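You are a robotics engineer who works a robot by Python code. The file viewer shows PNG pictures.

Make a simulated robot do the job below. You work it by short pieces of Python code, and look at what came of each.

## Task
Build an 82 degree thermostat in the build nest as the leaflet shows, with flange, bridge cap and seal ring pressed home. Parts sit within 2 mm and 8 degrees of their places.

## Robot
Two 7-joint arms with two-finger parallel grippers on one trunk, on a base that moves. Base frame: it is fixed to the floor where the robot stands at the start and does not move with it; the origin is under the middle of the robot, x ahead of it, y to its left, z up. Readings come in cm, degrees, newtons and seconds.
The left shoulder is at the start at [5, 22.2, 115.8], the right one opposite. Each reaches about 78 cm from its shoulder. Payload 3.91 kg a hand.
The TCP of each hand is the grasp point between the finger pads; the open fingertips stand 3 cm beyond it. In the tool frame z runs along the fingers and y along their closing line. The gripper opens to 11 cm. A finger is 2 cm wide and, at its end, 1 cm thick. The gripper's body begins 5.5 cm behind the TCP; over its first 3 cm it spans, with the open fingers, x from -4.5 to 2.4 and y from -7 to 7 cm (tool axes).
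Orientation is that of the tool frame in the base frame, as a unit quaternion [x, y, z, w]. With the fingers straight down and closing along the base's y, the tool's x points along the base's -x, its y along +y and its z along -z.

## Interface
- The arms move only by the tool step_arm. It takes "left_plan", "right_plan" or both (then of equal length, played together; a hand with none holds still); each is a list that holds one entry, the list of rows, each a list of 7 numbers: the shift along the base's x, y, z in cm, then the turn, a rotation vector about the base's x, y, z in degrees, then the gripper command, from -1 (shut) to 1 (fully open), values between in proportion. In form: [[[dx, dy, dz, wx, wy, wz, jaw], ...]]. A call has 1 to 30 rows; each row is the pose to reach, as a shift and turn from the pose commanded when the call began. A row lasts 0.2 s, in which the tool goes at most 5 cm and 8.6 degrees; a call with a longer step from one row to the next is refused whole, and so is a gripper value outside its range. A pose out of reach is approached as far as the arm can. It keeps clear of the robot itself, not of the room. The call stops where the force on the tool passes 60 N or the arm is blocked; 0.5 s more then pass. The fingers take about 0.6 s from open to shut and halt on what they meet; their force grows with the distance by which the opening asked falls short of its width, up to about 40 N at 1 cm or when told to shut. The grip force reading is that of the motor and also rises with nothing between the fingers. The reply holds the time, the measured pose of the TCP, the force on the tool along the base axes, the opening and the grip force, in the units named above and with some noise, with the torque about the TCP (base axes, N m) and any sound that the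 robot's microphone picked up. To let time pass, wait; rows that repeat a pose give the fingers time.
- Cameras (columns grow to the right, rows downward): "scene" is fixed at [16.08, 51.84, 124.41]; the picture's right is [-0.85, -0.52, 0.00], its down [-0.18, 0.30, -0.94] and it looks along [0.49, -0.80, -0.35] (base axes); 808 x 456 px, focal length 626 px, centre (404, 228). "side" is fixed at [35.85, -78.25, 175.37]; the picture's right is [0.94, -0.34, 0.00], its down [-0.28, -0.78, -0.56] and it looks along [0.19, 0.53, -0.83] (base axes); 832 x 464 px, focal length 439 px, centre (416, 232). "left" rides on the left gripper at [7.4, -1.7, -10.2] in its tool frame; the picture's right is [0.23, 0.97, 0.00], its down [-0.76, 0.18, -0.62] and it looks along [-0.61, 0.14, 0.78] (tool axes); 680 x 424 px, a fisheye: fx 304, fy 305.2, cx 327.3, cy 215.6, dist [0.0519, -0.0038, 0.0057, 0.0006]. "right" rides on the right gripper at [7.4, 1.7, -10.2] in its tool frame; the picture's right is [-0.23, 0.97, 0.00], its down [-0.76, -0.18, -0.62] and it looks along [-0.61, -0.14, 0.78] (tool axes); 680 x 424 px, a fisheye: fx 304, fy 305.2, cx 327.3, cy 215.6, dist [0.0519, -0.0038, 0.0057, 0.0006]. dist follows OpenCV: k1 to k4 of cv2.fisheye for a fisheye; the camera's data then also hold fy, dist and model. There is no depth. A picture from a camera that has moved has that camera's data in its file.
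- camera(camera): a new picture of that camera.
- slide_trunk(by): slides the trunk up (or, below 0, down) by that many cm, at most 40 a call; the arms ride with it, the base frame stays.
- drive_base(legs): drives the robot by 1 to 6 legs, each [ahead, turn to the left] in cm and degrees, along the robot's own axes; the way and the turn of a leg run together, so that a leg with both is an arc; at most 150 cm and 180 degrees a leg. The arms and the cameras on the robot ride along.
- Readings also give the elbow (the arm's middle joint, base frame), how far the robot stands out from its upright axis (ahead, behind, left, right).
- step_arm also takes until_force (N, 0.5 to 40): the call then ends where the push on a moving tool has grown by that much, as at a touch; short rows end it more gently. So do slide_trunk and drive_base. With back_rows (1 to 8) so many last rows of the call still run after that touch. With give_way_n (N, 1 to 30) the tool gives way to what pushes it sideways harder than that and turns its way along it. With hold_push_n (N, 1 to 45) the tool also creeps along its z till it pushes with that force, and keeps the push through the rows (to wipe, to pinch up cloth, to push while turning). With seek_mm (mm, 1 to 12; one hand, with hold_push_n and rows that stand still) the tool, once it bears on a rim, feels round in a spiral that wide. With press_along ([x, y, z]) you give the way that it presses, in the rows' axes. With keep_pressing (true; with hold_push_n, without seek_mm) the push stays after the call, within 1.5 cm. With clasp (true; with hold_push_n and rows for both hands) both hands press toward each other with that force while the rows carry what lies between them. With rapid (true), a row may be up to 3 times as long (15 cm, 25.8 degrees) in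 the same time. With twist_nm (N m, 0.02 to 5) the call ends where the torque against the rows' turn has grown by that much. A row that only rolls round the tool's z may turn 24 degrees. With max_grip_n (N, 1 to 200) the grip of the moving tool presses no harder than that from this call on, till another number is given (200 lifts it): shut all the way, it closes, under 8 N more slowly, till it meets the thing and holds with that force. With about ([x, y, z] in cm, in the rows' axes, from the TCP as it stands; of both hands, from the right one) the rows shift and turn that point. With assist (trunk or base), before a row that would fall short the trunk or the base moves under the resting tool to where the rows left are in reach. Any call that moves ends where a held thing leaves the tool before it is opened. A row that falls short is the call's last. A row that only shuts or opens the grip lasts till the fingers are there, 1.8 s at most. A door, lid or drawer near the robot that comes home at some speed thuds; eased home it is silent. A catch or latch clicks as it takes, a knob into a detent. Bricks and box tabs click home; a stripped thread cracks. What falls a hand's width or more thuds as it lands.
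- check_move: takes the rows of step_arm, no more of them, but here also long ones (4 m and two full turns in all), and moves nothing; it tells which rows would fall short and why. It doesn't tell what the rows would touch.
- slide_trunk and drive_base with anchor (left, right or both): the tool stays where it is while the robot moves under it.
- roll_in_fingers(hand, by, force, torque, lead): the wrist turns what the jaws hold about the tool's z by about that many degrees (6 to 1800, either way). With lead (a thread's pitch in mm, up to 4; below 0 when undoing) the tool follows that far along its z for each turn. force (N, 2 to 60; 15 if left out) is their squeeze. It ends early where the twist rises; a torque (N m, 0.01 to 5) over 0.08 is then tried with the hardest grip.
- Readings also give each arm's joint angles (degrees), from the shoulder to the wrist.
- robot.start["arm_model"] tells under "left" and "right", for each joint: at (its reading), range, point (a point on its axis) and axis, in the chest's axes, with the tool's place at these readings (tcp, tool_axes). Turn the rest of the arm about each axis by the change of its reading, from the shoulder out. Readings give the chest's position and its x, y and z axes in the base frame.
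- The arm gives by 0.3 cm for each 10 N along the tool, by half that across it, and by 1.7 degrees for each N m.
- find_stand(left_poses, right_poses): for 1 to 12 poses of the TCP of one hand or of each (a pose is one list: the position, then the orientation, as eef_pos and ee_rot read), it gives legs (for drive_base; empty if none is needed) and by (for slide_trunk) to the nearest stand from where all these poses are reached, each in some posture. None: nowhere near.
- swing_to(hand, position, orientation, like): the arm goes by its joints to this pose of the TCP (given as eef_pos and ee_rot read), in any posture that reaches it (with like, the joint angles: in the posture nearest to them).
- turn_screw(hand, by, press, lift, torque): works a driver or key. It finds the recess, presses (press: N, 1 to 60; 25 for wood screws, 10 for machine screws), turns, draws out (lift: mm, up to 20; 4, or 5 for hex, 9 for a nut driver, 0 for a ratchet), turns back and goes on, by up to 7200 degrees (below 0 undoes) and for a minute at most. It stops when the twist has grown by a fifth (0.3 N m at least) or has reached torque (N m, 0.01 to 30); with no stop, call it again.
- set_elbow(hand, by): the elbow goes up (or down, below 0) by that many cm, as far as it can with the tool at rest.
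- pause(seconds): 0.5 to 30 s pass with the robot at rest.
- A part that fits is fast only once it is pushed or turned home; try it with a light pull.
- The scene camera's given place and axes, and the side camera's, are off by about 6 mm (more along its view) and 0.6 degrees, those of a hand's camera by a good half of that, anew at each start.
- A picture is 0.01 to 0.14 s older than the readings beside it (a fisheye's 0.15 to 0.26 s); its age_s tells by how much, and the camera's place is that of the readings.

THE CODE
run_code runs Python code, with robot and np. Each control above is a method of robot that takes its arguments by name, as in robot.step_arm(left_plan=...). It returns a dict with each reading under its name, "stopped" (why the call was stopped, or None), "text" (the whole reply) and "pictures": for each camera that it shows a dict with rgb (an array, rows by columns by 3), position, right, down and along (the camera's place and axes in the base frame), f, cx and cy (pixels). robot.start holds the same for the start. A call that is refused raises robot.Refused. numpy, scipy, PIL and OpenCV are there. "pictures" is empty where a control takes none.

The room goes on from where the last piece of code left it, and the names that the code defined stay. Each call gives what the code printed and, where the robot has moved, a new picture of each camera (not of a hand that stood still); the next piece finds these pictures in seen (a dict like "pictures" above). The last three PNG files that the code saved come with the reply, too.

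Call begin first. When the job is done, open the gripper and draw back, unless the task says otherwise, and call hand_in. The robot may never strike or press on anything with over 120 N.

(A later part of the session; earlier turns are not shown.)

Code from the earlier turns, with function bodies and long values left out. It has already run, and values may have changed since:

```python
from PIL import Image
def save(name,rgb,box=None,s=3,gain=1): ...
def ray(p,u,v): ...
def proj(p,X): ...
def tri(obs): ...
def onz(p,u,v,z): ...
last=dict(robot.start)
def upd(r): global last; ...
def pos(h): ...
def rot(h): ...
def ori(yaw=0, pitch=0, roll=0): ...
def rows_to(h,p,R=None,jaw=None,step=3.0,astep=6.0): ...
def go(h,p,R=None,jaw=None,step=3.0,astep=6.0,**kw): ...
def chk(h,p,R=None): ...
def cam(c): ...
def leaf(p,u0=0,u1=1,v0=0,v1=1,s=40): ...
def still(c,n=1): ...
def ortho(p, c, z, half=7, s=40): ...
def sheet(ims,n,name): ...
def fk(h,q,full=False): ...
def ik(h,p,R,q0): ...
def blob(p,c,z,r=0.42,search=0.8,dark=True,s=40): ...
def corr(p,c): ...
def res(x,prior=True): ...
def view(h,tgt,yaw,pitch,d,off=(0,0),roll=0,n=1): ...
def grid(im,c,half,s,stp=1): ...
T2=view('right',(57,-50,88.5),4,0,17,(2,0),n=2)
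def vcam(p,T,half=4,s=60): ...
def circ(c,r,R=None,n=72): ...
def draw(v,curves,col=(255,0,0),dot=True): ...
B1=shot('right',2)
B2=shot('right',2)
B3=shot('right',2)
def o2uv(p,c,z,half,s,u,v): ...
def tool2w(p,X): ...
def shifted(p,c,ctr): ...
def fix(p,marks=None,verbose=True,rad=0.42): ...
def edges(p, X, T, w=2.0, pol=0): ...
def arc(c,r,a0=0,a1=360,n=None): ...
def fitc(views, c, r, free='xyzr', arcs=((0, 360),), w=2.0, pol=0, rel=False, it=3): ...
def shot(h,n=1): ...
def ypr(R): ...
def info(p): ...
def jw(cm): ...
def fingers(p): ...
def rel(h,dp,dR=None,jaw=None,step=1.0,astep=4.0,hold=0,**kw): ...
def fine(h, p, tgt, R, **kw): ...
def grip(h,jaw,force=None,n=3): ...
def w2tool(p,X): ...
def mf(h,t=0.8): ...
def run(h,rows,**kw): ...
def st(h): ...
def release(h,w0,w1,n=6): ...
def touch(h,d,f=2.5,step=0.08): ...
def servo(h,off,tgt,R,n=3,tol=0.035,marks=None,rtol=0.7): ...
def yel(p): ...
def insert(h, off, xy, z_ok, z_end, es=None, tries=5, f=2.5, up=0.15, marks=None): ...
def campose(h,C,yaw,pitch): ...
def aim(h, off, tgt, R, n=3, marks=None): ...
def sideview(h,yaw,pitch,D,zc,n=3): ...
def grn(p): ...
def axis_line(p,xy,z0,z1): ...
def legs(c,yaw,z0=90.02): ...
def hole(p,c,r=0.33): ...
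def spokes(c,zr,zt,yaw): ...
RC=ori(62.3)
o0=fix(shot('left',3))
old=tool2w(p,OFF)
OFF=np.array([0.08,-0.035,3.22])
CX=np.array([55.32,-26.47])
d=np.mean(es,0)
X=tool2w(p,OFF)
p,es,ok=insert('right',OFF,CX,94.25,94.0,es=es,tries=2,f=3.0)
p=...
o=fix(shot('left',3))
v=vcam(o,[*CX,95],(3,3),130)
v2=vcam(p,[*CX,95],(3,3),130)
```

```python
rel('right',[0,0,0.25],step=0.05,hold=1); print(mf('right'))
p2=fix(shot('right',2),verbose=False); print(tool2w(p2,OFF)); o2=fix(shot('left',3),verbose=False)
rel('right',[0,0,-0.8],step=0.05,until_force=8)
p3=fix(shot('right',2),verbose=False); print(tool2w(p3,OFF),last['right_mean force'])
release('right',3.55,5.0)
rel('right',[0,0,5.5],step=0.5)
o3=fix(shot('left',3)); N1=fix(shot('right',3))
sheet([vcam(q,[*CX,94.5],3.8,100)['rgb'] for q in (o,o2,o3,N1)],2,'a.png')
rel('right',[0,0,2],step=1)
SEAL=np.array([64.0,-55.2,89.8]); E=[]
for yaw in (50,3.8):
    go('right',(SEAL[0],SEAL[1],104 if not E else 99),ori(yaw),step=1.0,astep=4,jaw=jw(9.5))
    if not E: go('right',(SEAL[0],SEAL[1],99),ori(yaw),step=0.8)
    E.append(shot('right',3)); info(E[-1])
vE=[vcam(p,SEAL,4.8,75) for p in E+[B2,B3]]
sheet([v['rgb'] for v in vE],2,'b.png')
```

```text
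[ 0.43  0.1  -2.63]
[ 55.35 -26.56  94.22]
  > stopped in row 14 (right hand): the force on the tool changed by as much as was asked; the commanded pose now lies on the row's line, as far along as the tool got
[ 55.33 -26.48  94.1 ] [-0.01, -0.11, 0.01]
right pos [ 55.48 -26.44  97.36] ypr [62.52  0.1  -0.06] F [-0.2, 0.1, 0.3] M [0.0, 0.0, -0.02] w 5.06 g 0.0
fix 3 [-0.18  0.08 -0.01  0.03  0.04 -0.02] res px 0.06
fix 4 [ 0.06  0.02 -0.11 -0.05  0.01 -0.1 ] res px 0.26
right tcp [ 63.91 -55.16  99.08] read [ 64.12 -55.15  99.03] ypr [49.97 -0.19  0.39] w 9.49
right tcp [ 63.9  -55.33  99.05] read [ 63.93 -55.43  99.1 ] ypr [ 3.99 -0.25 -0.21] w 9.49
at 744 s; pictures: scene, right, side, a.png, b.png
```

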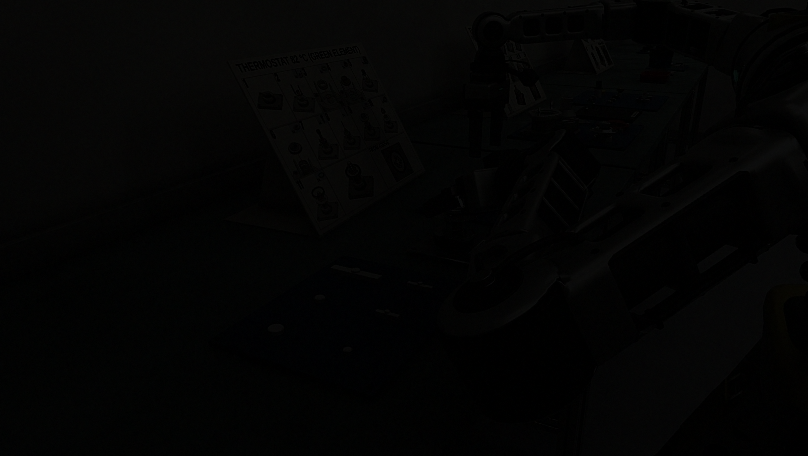

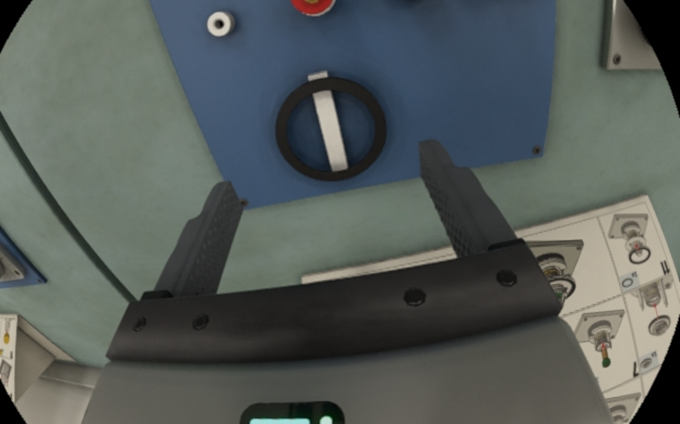

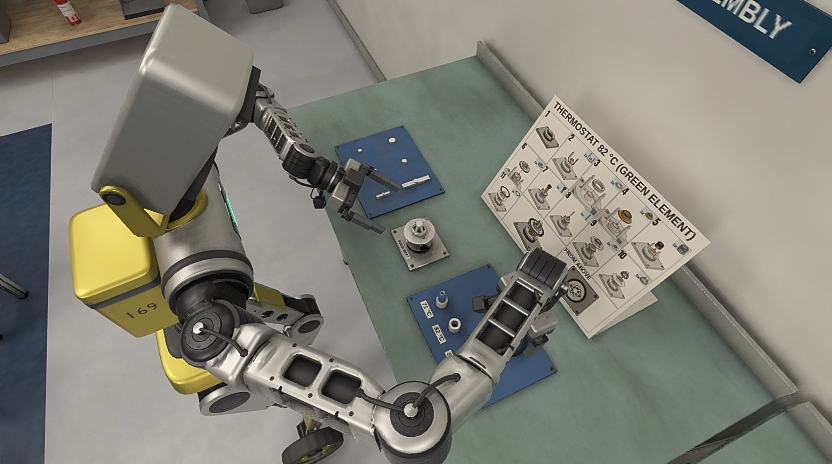

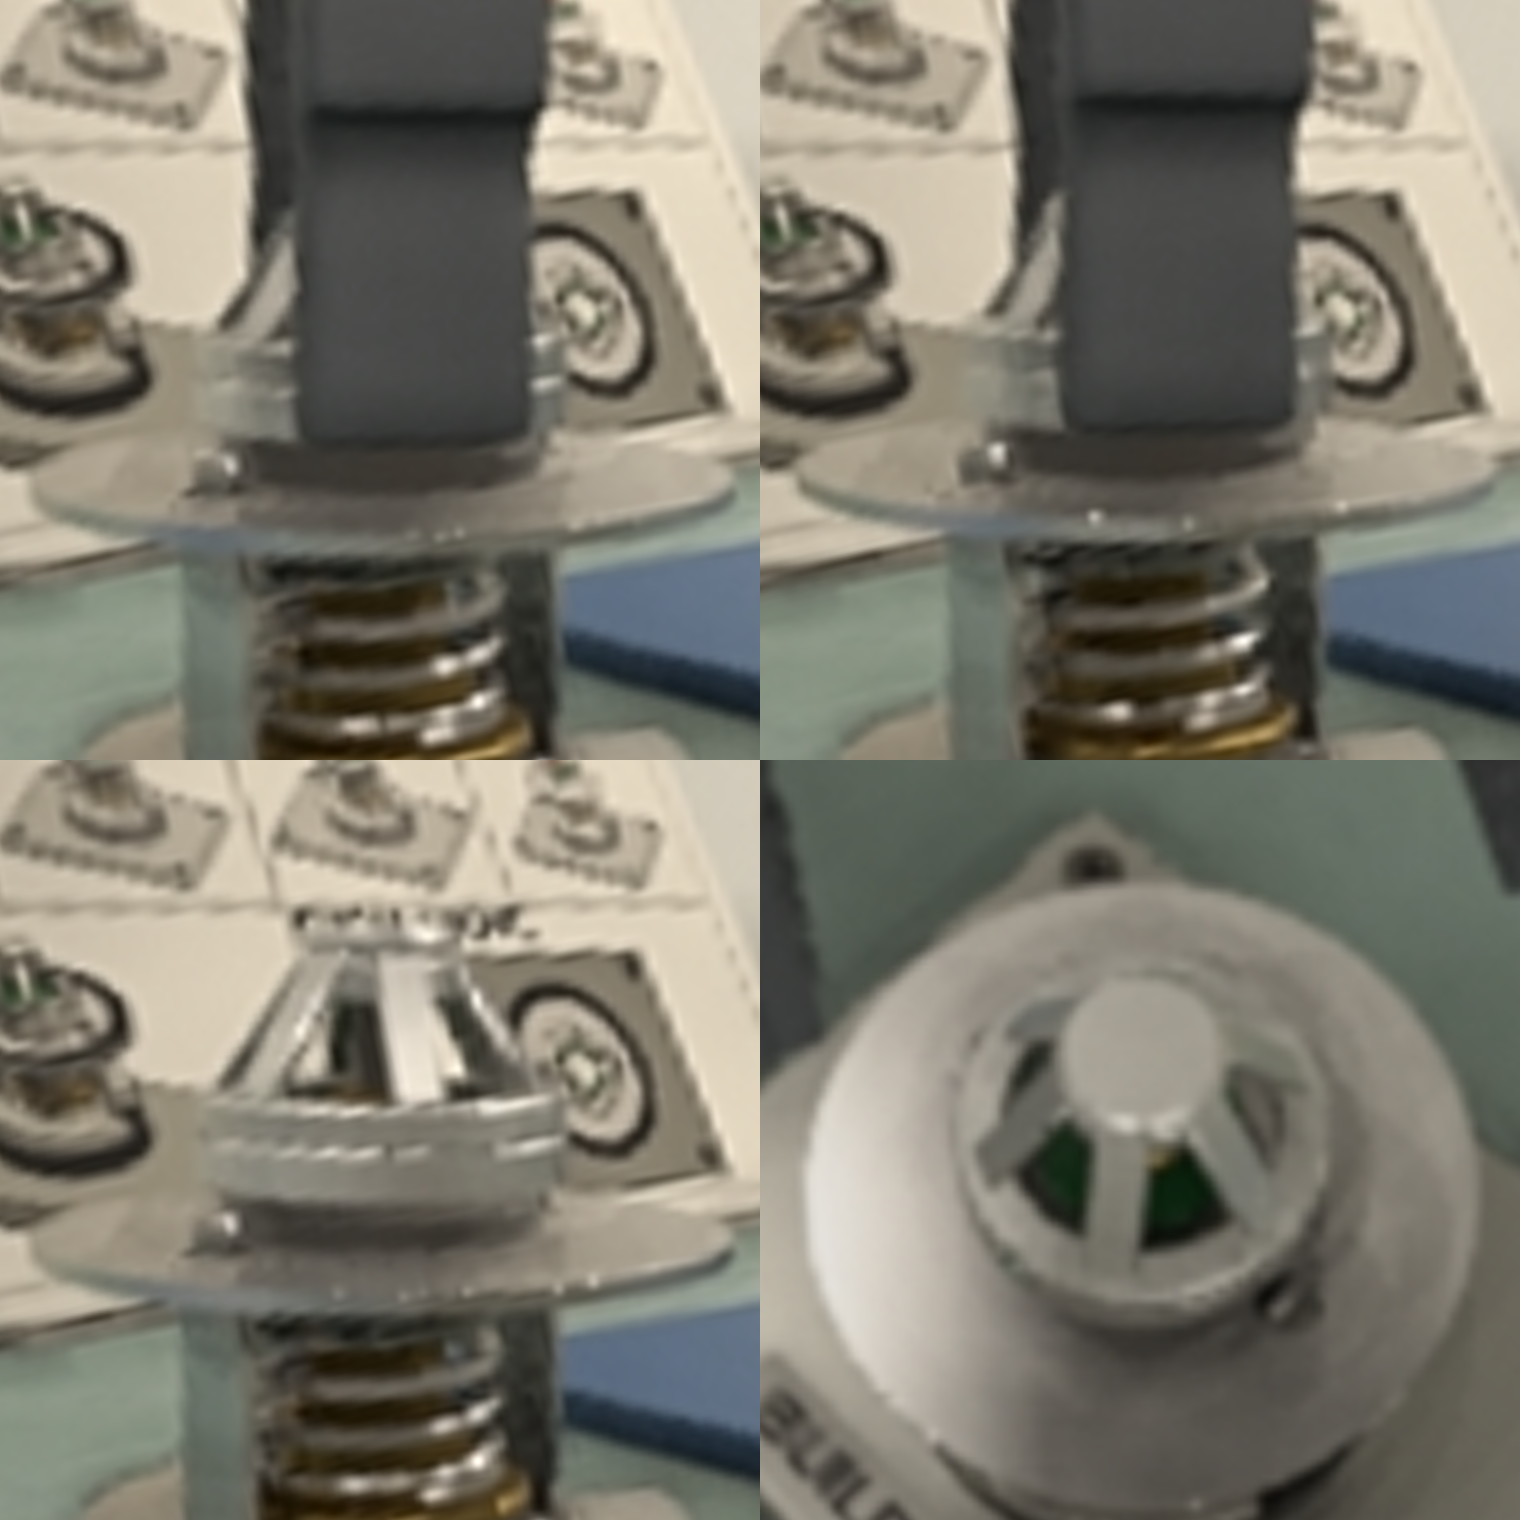

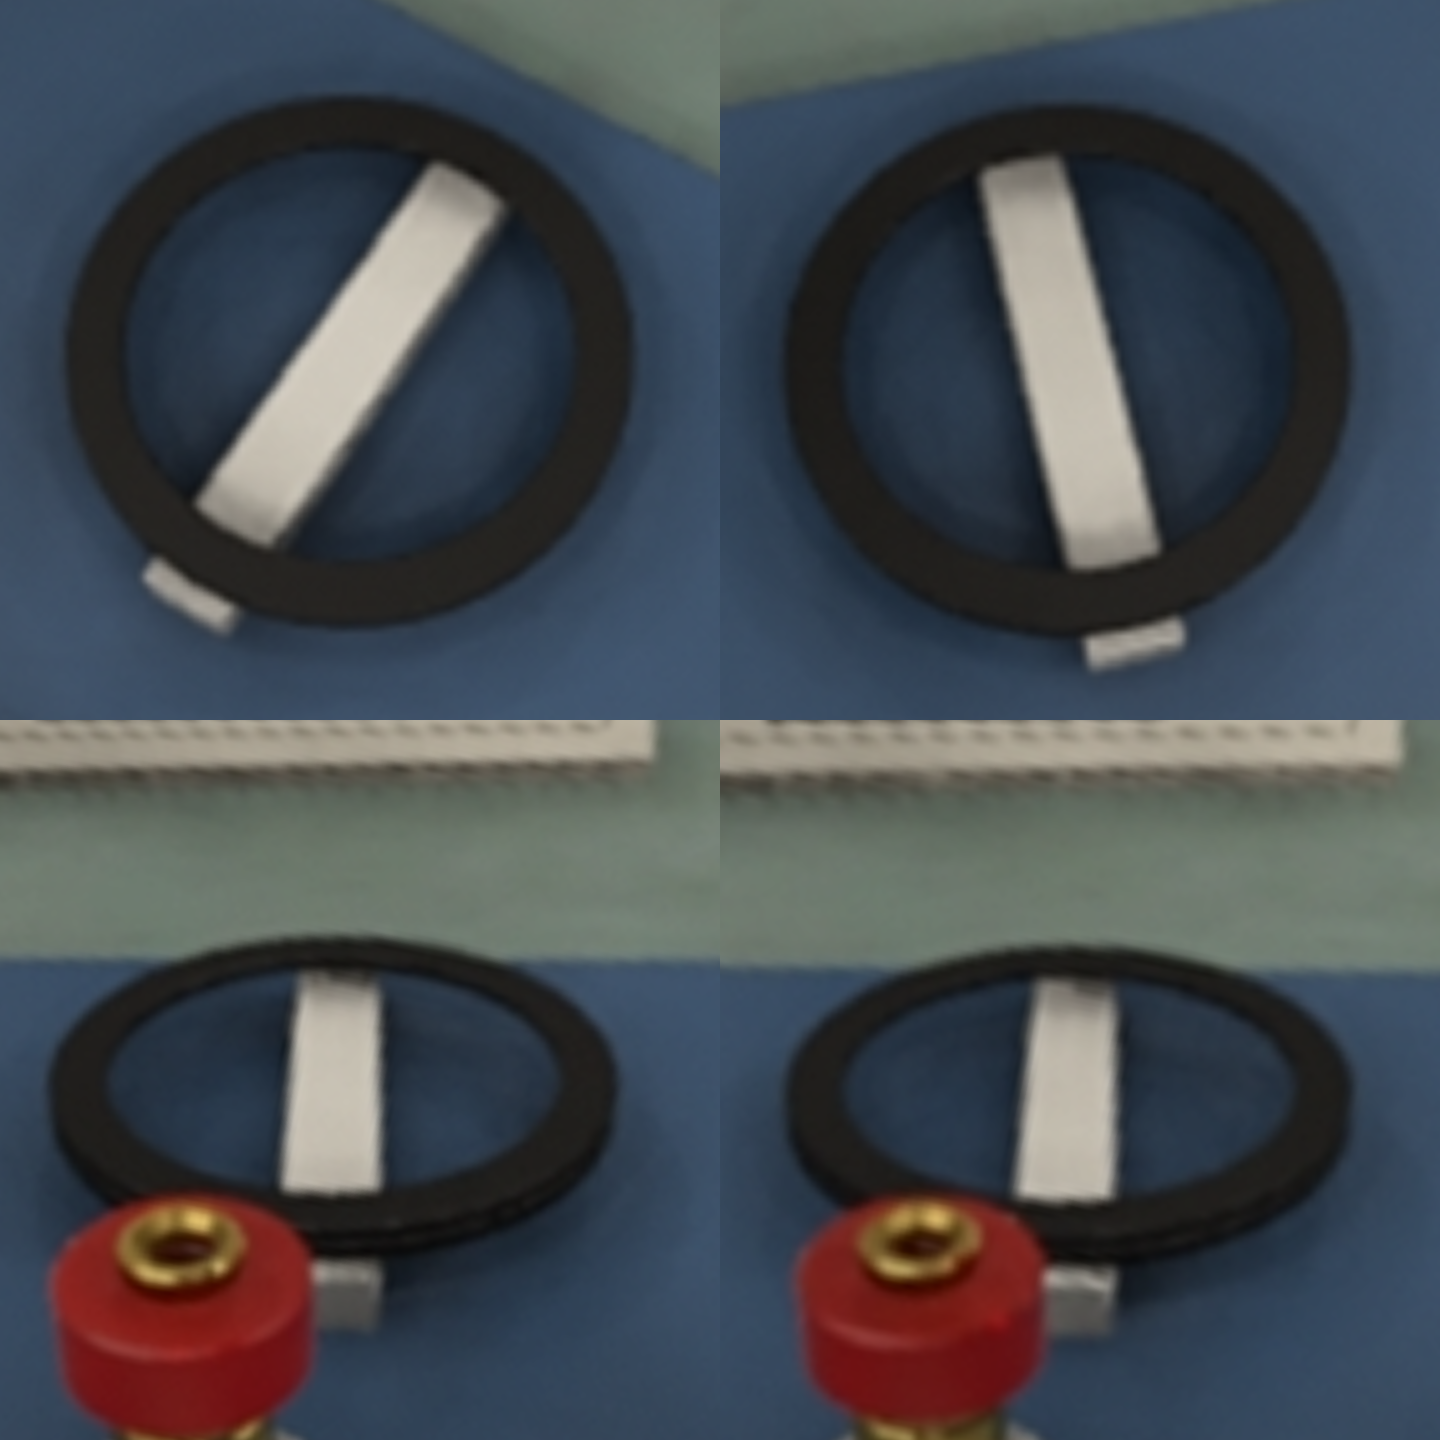

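```python
allE=E+[B2,B3,T2,B1]
so,e,n=fitc(allE,[64.0,-55.1,90.0],3.78,pol=1,arcs=((95,265),),rel=True,w=3); print('outer top',so,e,n)
si,e,n=fitc(allE,[64.0,-55.1,90.0],3.0,pol=-1,arcs=((25,85),(-85,-25)),rel=True,w=3); print('inner top',si,e,n)
sb,e,n=fitc(E+[B2,B3,B1],[*so[:2],89.5],so[3],free='z',pol=1,arcs=((20,70),),rel=True,w=3); print('outer bottom',sb,e,n)
G1=E[-1]
fine('right',G1,[so[0],so[1],94.2],ori(3.8),step=0.5,until_force=3); G2=shot('right',3); info(G2)
x3,e,n=fitc([G2],si[:3],si[3],free='xy',pol=-1,arcs=((25,160),(200,335)),rel=True,w=3); print(x3,w2tool(G2,x3[:3]))
v=vcam(G2,so[:3],6,70); draw(v,fingers(G2),dot=False); Image.fromarray(draw(v,[circ(x3[:3],x3[3]),circ(x3[:3],so[3])])['rgb']).save('b.png')
```

```text
outer top [ 64.09 -55.01  89.78   3.87] 0.37 168
inner top [ 64.1  -55.04  89.82   2.98] 0.27 84
outer bottom [ 64.09 -55.01  89.5    3.87] 1.31 30
right tcp [ 64.11 -54.9   94.06] read [ 64.02 -54.92  94.15] ypr [4.   0.22 0.14] w 9.49
[ 64.16 -54.96  89.82   2.98] [-0.03 -0.07  4.24]
at 747 s; pictures: scene, right, side, b.png
```

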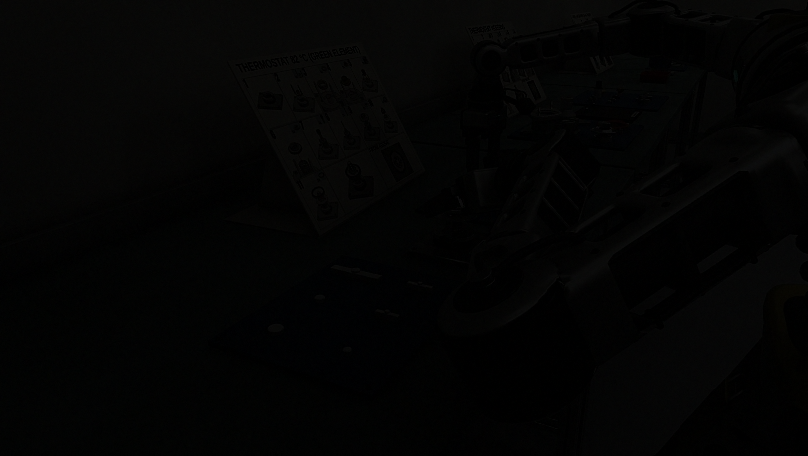

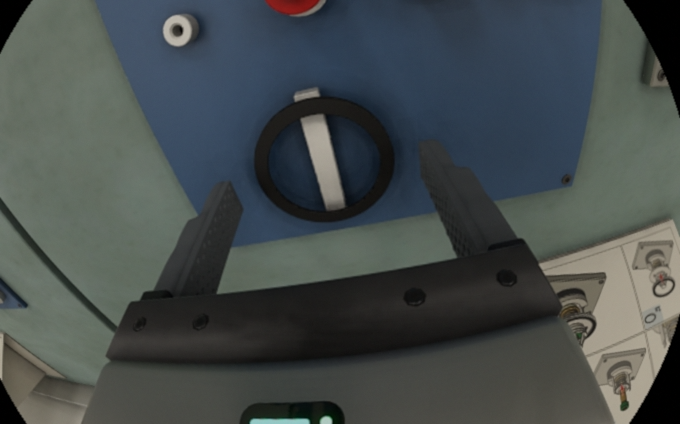

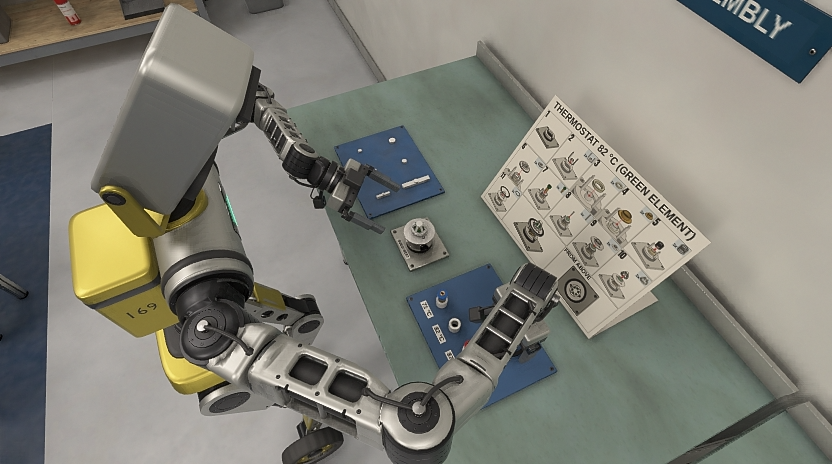

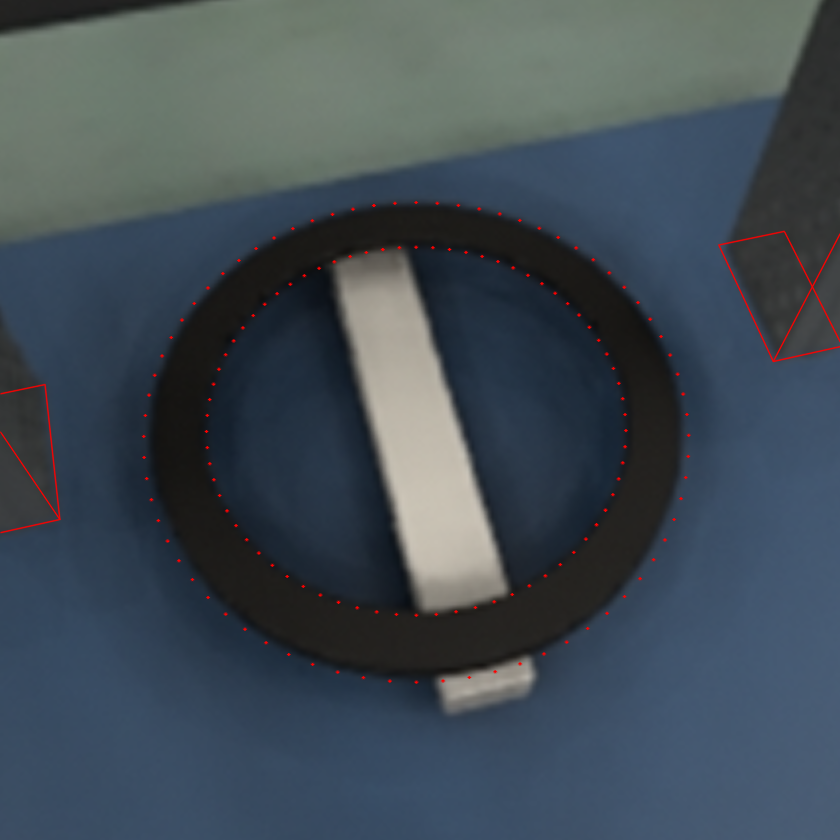

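```python
so,e,n=fitc(allE+[G2],[64.05,-55.02,90.0],3.78,free='xy',pol=1,arcs=((95,265),),rel=True,w=2); print('outer top',so,e,n)
x3,e,n=fitc([G2],so[:3],3.78,free='xy',pol=1,arcs=((90,270),),rel=True,w=2); print(x3,w2tool(G2,x3[:3]))
grip('right',jw(8.8))
fine('right',G2,[x3[0],x3[1],92.1],ori(3.8),step=0.25,until_force=3)
G3=shot('right',3); info(G3)
run('right',[[0,0,0,0,0,0,jw(w)] for w in (8.4,8.0,8.0)],max_grip_n=20)
grip('right',-1,20); G3b=shot('right',3); print(last['right_mean force'])
rel('right',[0,0,3],step=0.25,until_force=4); G4=shot('right',4); st('right')
ims=[]; zt=G3['tcp'][2]-90.0
for p in (G3,G4):
    x,e,n=fitc([p],tool2w(p,[0,0,zt]),3.78,free='xy',pol=1,arcs=((120,240),),rel=True,w=3); print('top',w2tool(p,x[:3]),x[3],e,n)
    x2,e,n=fitc([p],tool2w(p,[0,0,zt]),2.98,free='xy',pol=-1,arcs=((-70,70),),rel=True,w=3); print('inner',w2tool(p,x2[:3]),e,n)
    ims.append(draw(vcam(p,tool2w(p,[0,0,2.2]),5,80),[circ(x[:3],x[3],n=36),circ(x2[:3],x2[3],n=36)])['rgb'])
sheet(ims,2,'a.png')
```

```text
outer top [ 64.07 -54.98  90.     3.78] 0.51 193
[ 64.08 -54.95  90.     3.78] [ 0.05 -0.06  4.06]
right pos [ 64.02 -54.92  94.15] ypr [3.9  0.23 0.11] F [-0.6, -0.1, -0.2] M [0.01, 0.01, 0.0] w 8.83 g 0.0
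right tcp [ 63.97 -54.84  92.11] read [ 63.97 -54.99  92.08] ypr [3.48 0.12 0.05] w 8.83
right pos [ 63.97 -55.    92.08] ypr [3.44 0.23 0.11] F [0.5, -1.0, -0.4] M [0.01, -0.01, -0.03] w 7.47 g 18.9
[-0.39, -0.38, 0.17]
right pos [ 64.09 -54.86  95.13] ypr [3.44 0.23 0.11] F [0.2, -0.7, 0.6] M [-0.02, -0.02, 0.0] w 7.47 g 18.4
top [-0.07 -0.06  2.11] 3.78 0.06 20
inner [-0.12 -0.05  2.11] 0.18 10
top [-0.07 -0.01  2.11] 3.78 0.12 20
inner [-0.11 -0.02  2.11] 0.15 22
at 757 s; pictures: scene, right, side, a.png
```

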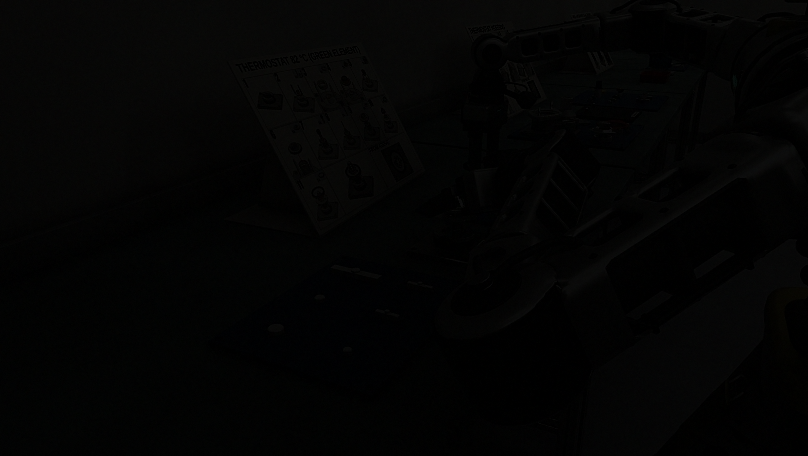

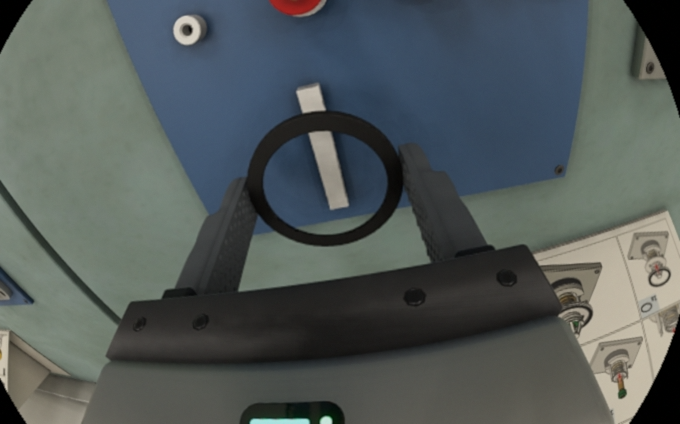

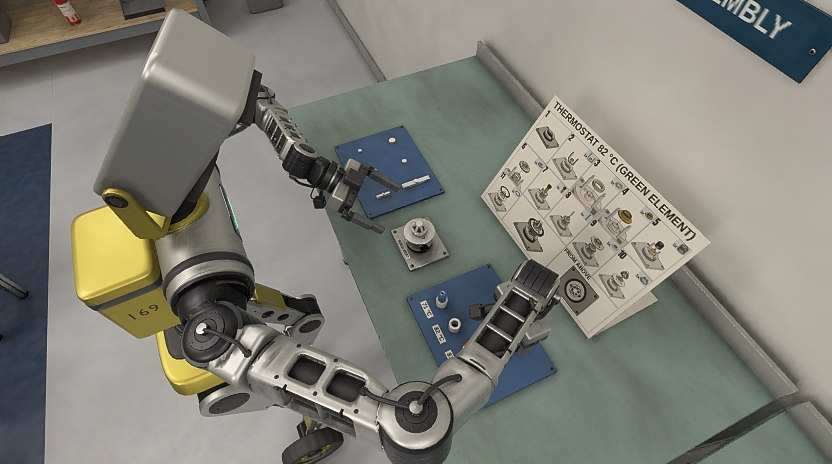

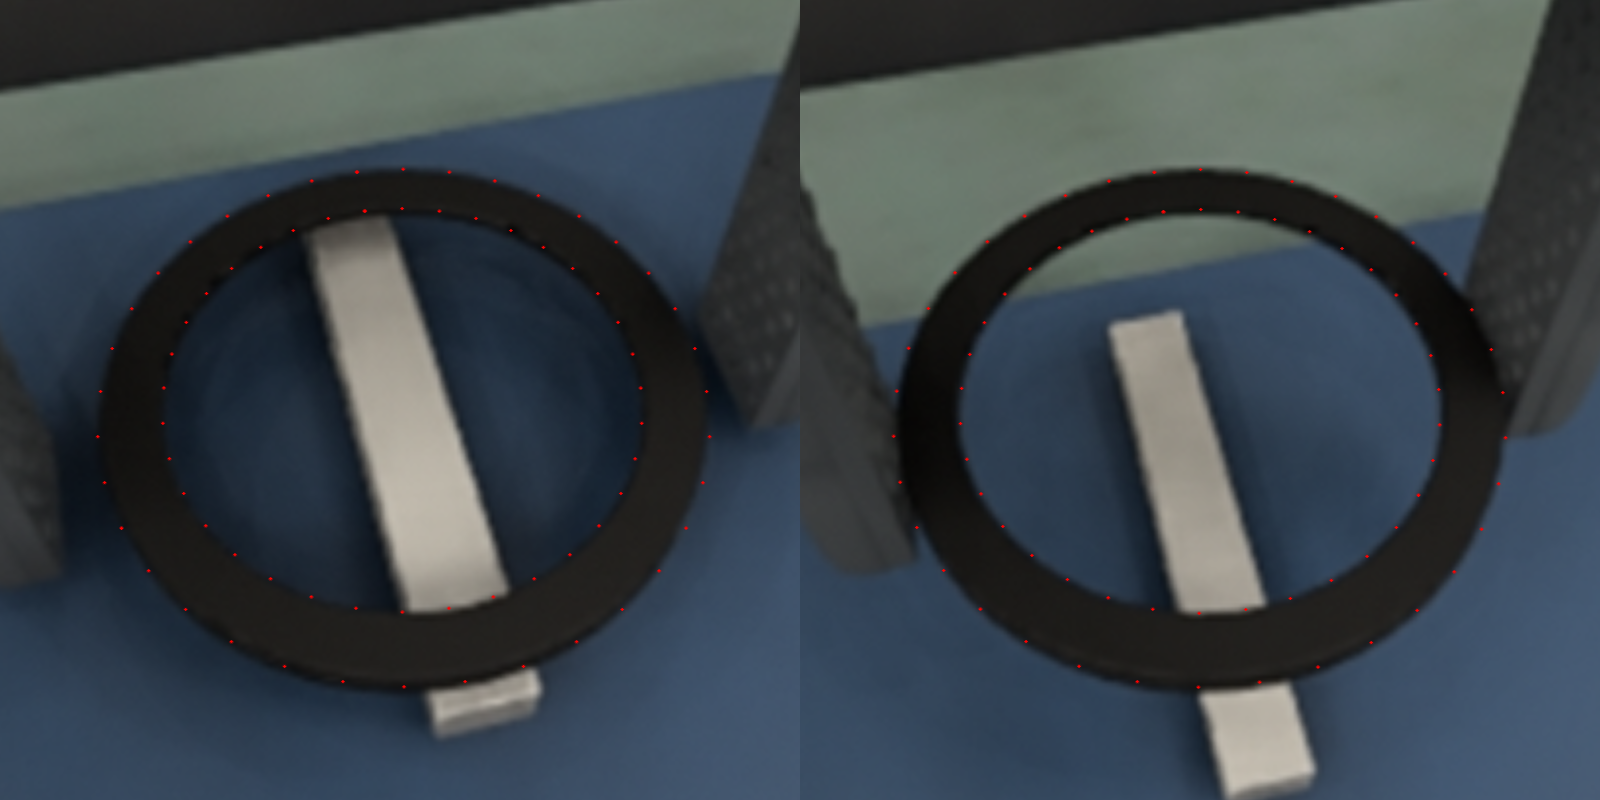

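```python
OFF=np.array([-0.1,-0.02,2.15]); SX=np.array([55.32,-26.49]); RS=ori(55)
rel('right',[0,0,9],step=0.8)
go('right',(*SX,103.5),RS,step=1.0,astep=3)
go('right',(*SX,100.3),RS,step=0.5,until_force=3)
p,es=aim('right',OFF,[*SX,97.8],RS,2)
rel('right',[0,0,-2.9],step=0.2,until_force=3)
p,es=aim('right',OFF,[*SX,94.9],RS,3)
fl2,e,n=fitc([p,N1],[*SX,93.63],3.49,free='xy',arcs=((130,230),),rel=True,w=1.5); print('flange',fl2,e,n)
x2,e,n=fitc([p],tool2w(p,OFF),2.98,free='xy',pol=-1,arcs=((-70,70),),rel=True,w=2); print('inner',w2tool(p,x2[:3]),e,n)
o=fix(shot('left',4))
v=vcam(o,[*SX,94.5],(4.6,2.5),160); draw(v,[circ(tool2w(p,OFF),3.75,n=36)]); draw(v,[circ([*SX,93.63],3.49,n=36)],(0,255,255))
Image.fromarray(v['rgb']).save('a.png')
v2=vcam(p,[*SX,94.5],4.6,100); draw(v2,[circ(tool2w(p,OFF),3.75,n=36)]); draw(v2,[circ([*SX,93.63],3.49,n=36)],(0,255,255))
Image.fromarray(v2['rgb']).save('b.png')
```

```text
err [-0.02 -0.13 -0.34] rot [-0.06 -0.03  0.16]
  err [-0.06 -0.04 -0.05] rot [-0.02 -0.    0.17]
  err [ 0.11 -0.17 -0.04] rot [-0.06  0.04  0.23]
  err [-0.01  0.02 -0.15] rot [-0.09  0.02  0.21]
  err [-0.01  0.01  0.05] rot [-0.08 -0.09  0.19]
flange [ 55.3  -26.51  93.63   3.49] 0.24 28
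inner [-0.13 -0.02  2.15] 0.23 23
fix 3 [-0.19  0.08 -0.    0.04  0.04  0.  ] res px 0.07
at 776 s; pictures: scene, right, side, a.png, b.png
```

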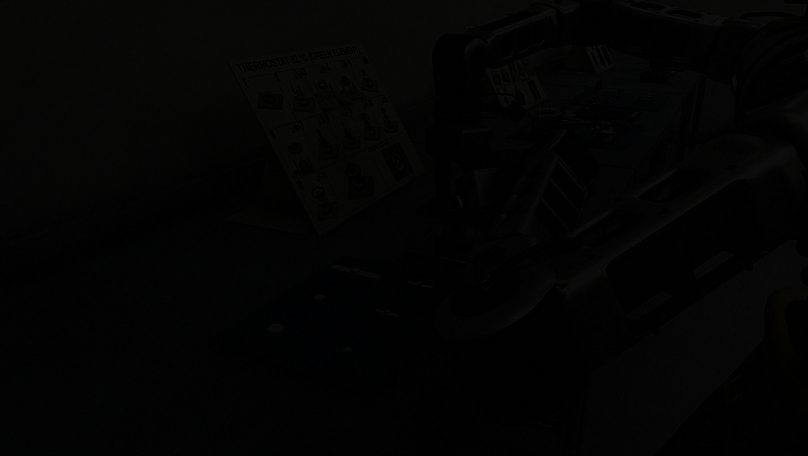

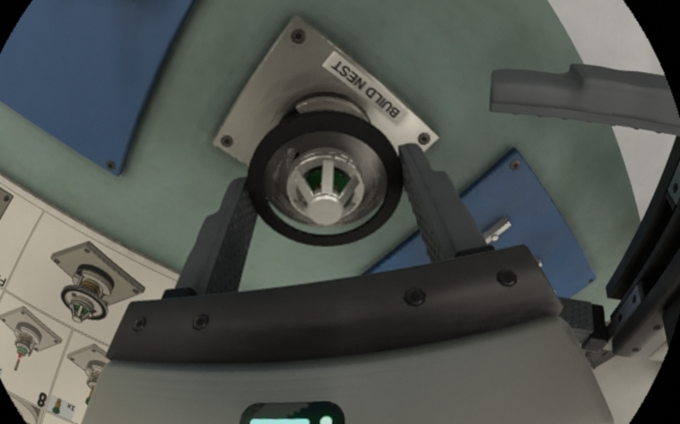

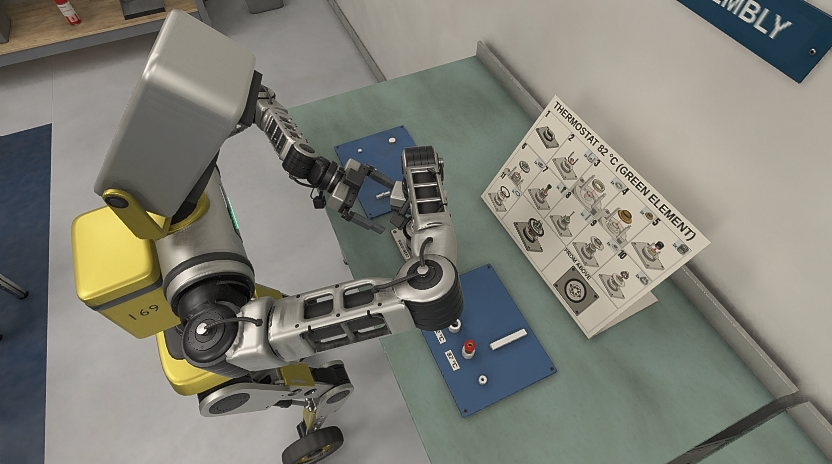

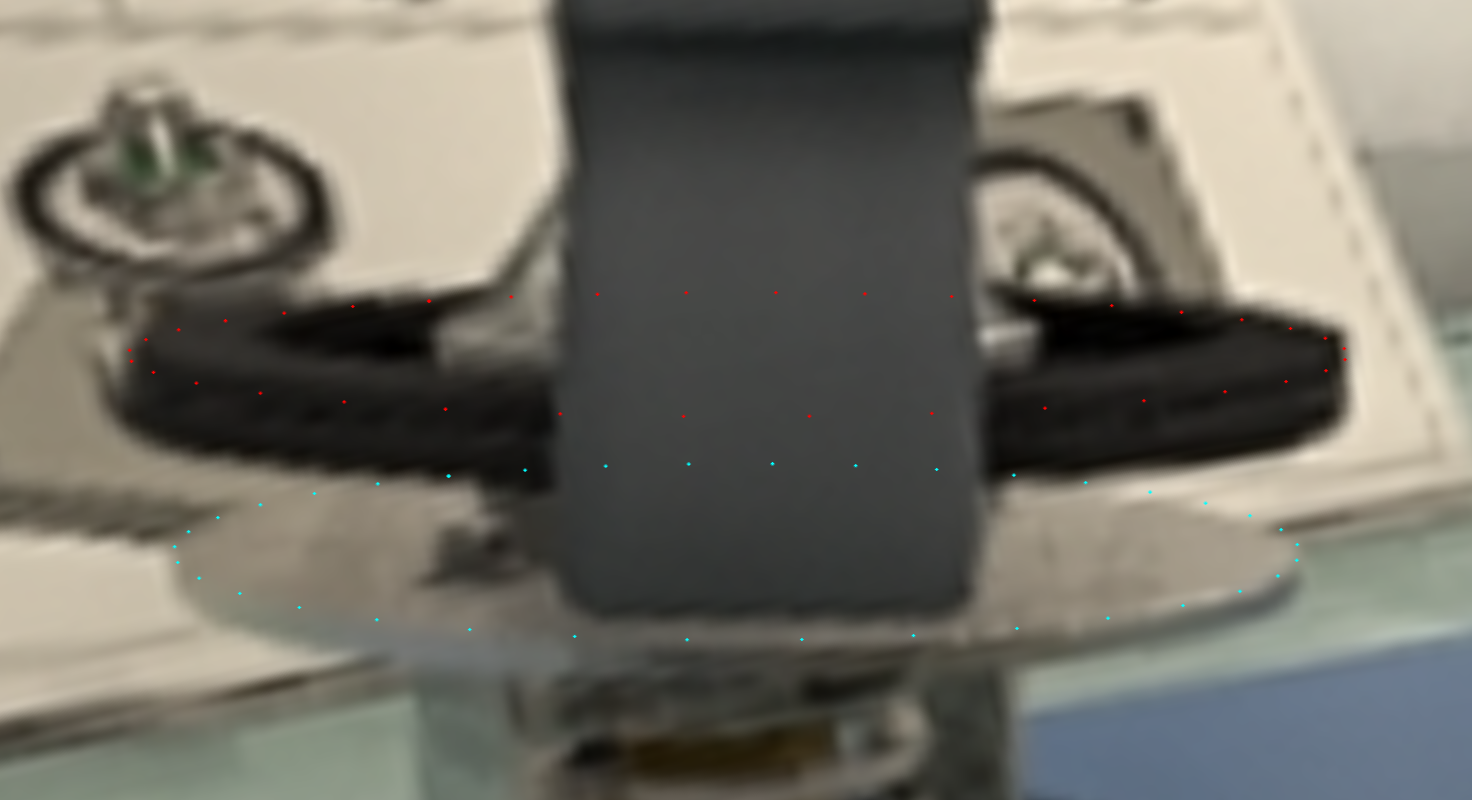

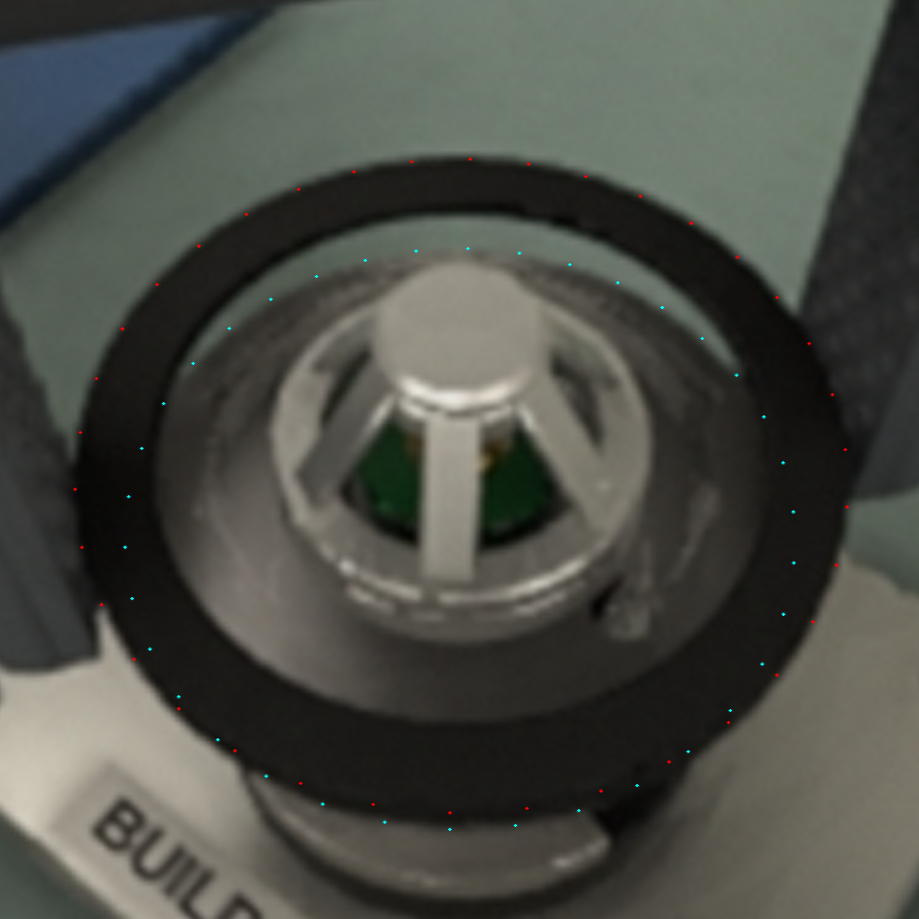

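```python
SX=np.array([55.31,-26.50]); last['touched']=False
p,es,ok=insert('right',OFF,SX,93.95,93.7,es=[e+np.array([-0.01,-0.01]) for e in es],tries=2,f=2.5)
o=fix(shot('left',4))
v=vcam(o,[*SX,94.2],(4.6,2.5),160); draw(v,[circ(tool2w(p,OFF),3.75,n=36)]); draw(v,[circ([*SX,93.63],3.49,n=36)],(0,255,255))
Image.fromarray(v['rgb']).save('a.png')
v2=vcam(p,[*SX,94.2],4.6,100); draw(v2,[circ(tool2w(p,OFF),3.75,n=36)])
Image.fromarray(v2['rgb']).save('b.png')
```

```text
at [ 55.33 -26.51  94.86] err [-0.02  0.01] F [-0.29, 0.29, -0.29]
  > heard: snap
  > stopped in row 18 (right hand): the force on the tool changed by as much as was asked; the commanded pose now lies on the row's line, as far along as the tool got
 at [ 55.31 -26.5   93.73] err [-0.  0.] F [0.64, 0.07, -0.1]
fix 3 [-0.18  0.08 -0.    0.04  0.05 -0.03] res px 0.07
at 782 s; pictures: scene, right, side, a.png, b.png
```

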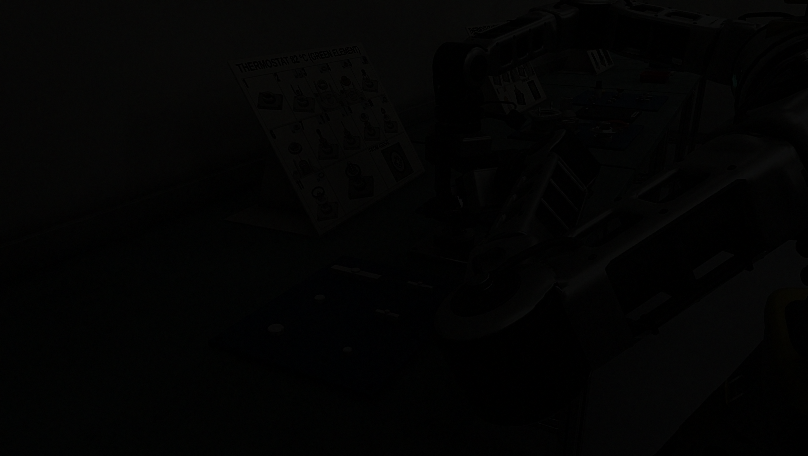

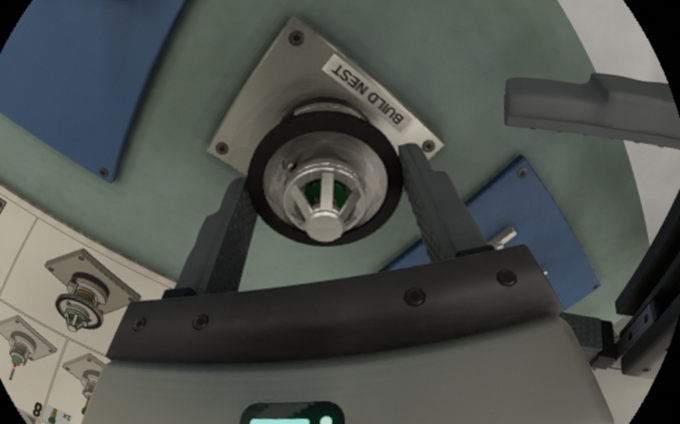

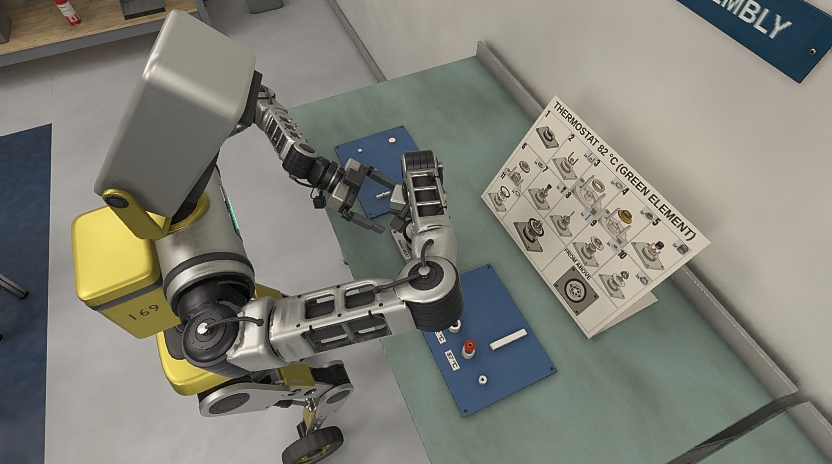

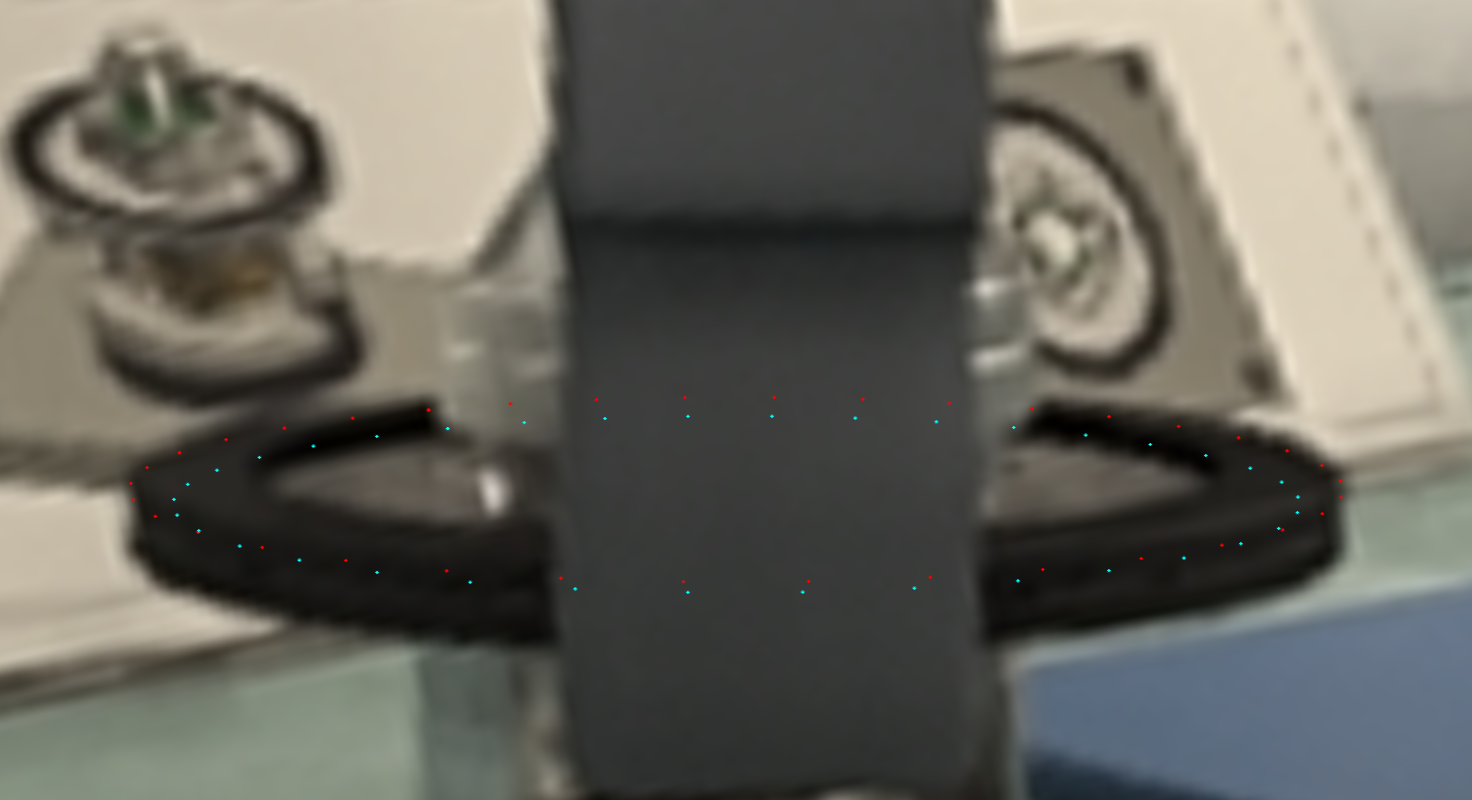

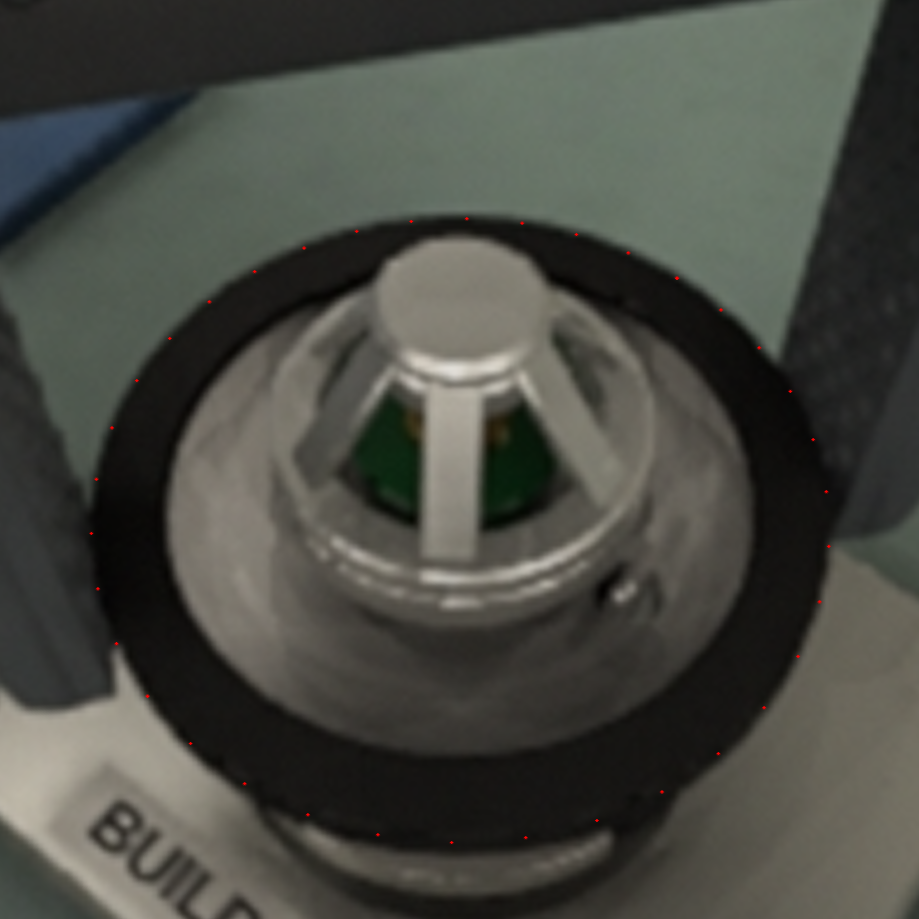

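```python
rel('right',[0,0,-0.8],step=0.05,until_force=12)
p1=fix(shot('right',2),verbose=False); print(tool2w(p1,OFF)); o1=fix(shot('left',3),verbose=False)
rel('right',[0,0,0.25],step=0.05,hold=1); print(mf('right'))
p2=fix(shot('right',2),verbose=False); print(tool2w(p2,OFF)); o2=fix(shot('left',3),verbose=False)
rel('right',[0,0,-0.8],step=0.05,until_force=8)
p3=fix(shot('right',2),verbose=False); print(tool2w(p3,OFF),last['right_mean force'])
release('right',7.4,9.5)
rel('right',[0,0,8],step=0.5)
o3=fix(shot('left',4)); N1=fix(shot('right',3))
sheet([vcam(q,[*SX,93.6],4.3,90)['rgb'] for q in (o1,o2,o3,N1)],2,'a.png')
```

```text
> stopped in row 14 (right hand): the force on the tool changed by as much as was asked; the commanded pose now lies on the row's line, as far along as the tool got
[ 55.38 -26.48  93.73]
[ 0.13  0.16 -2.61]
[ 55.4  -26.53  93.86]
  > stopped in row 13 (right hand): the force on the tool changed by as much as was asked; the commanded pose now lies on the row's line, as far along as the tool got
[ 55.34 -26.57  93.74] [0.14, 0.05, 0.31]
right pos [ 55.36 -26.71  95.99] ypr [55.28  0.15  0.05] F [0.4, 0.2, 0.0] M [-0.02, -0.02, 0.0] w 9.43 g 0.0
fix 2 [-0.19  0.09  0.    0.05  0.04 -0.02] res px 0.09
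fix 3 [ 0.04 -0.01  0.06  0.01 -0.02 -0.13] res px 0.07
at 800 s; pictures: scene, right, side, a.png
```

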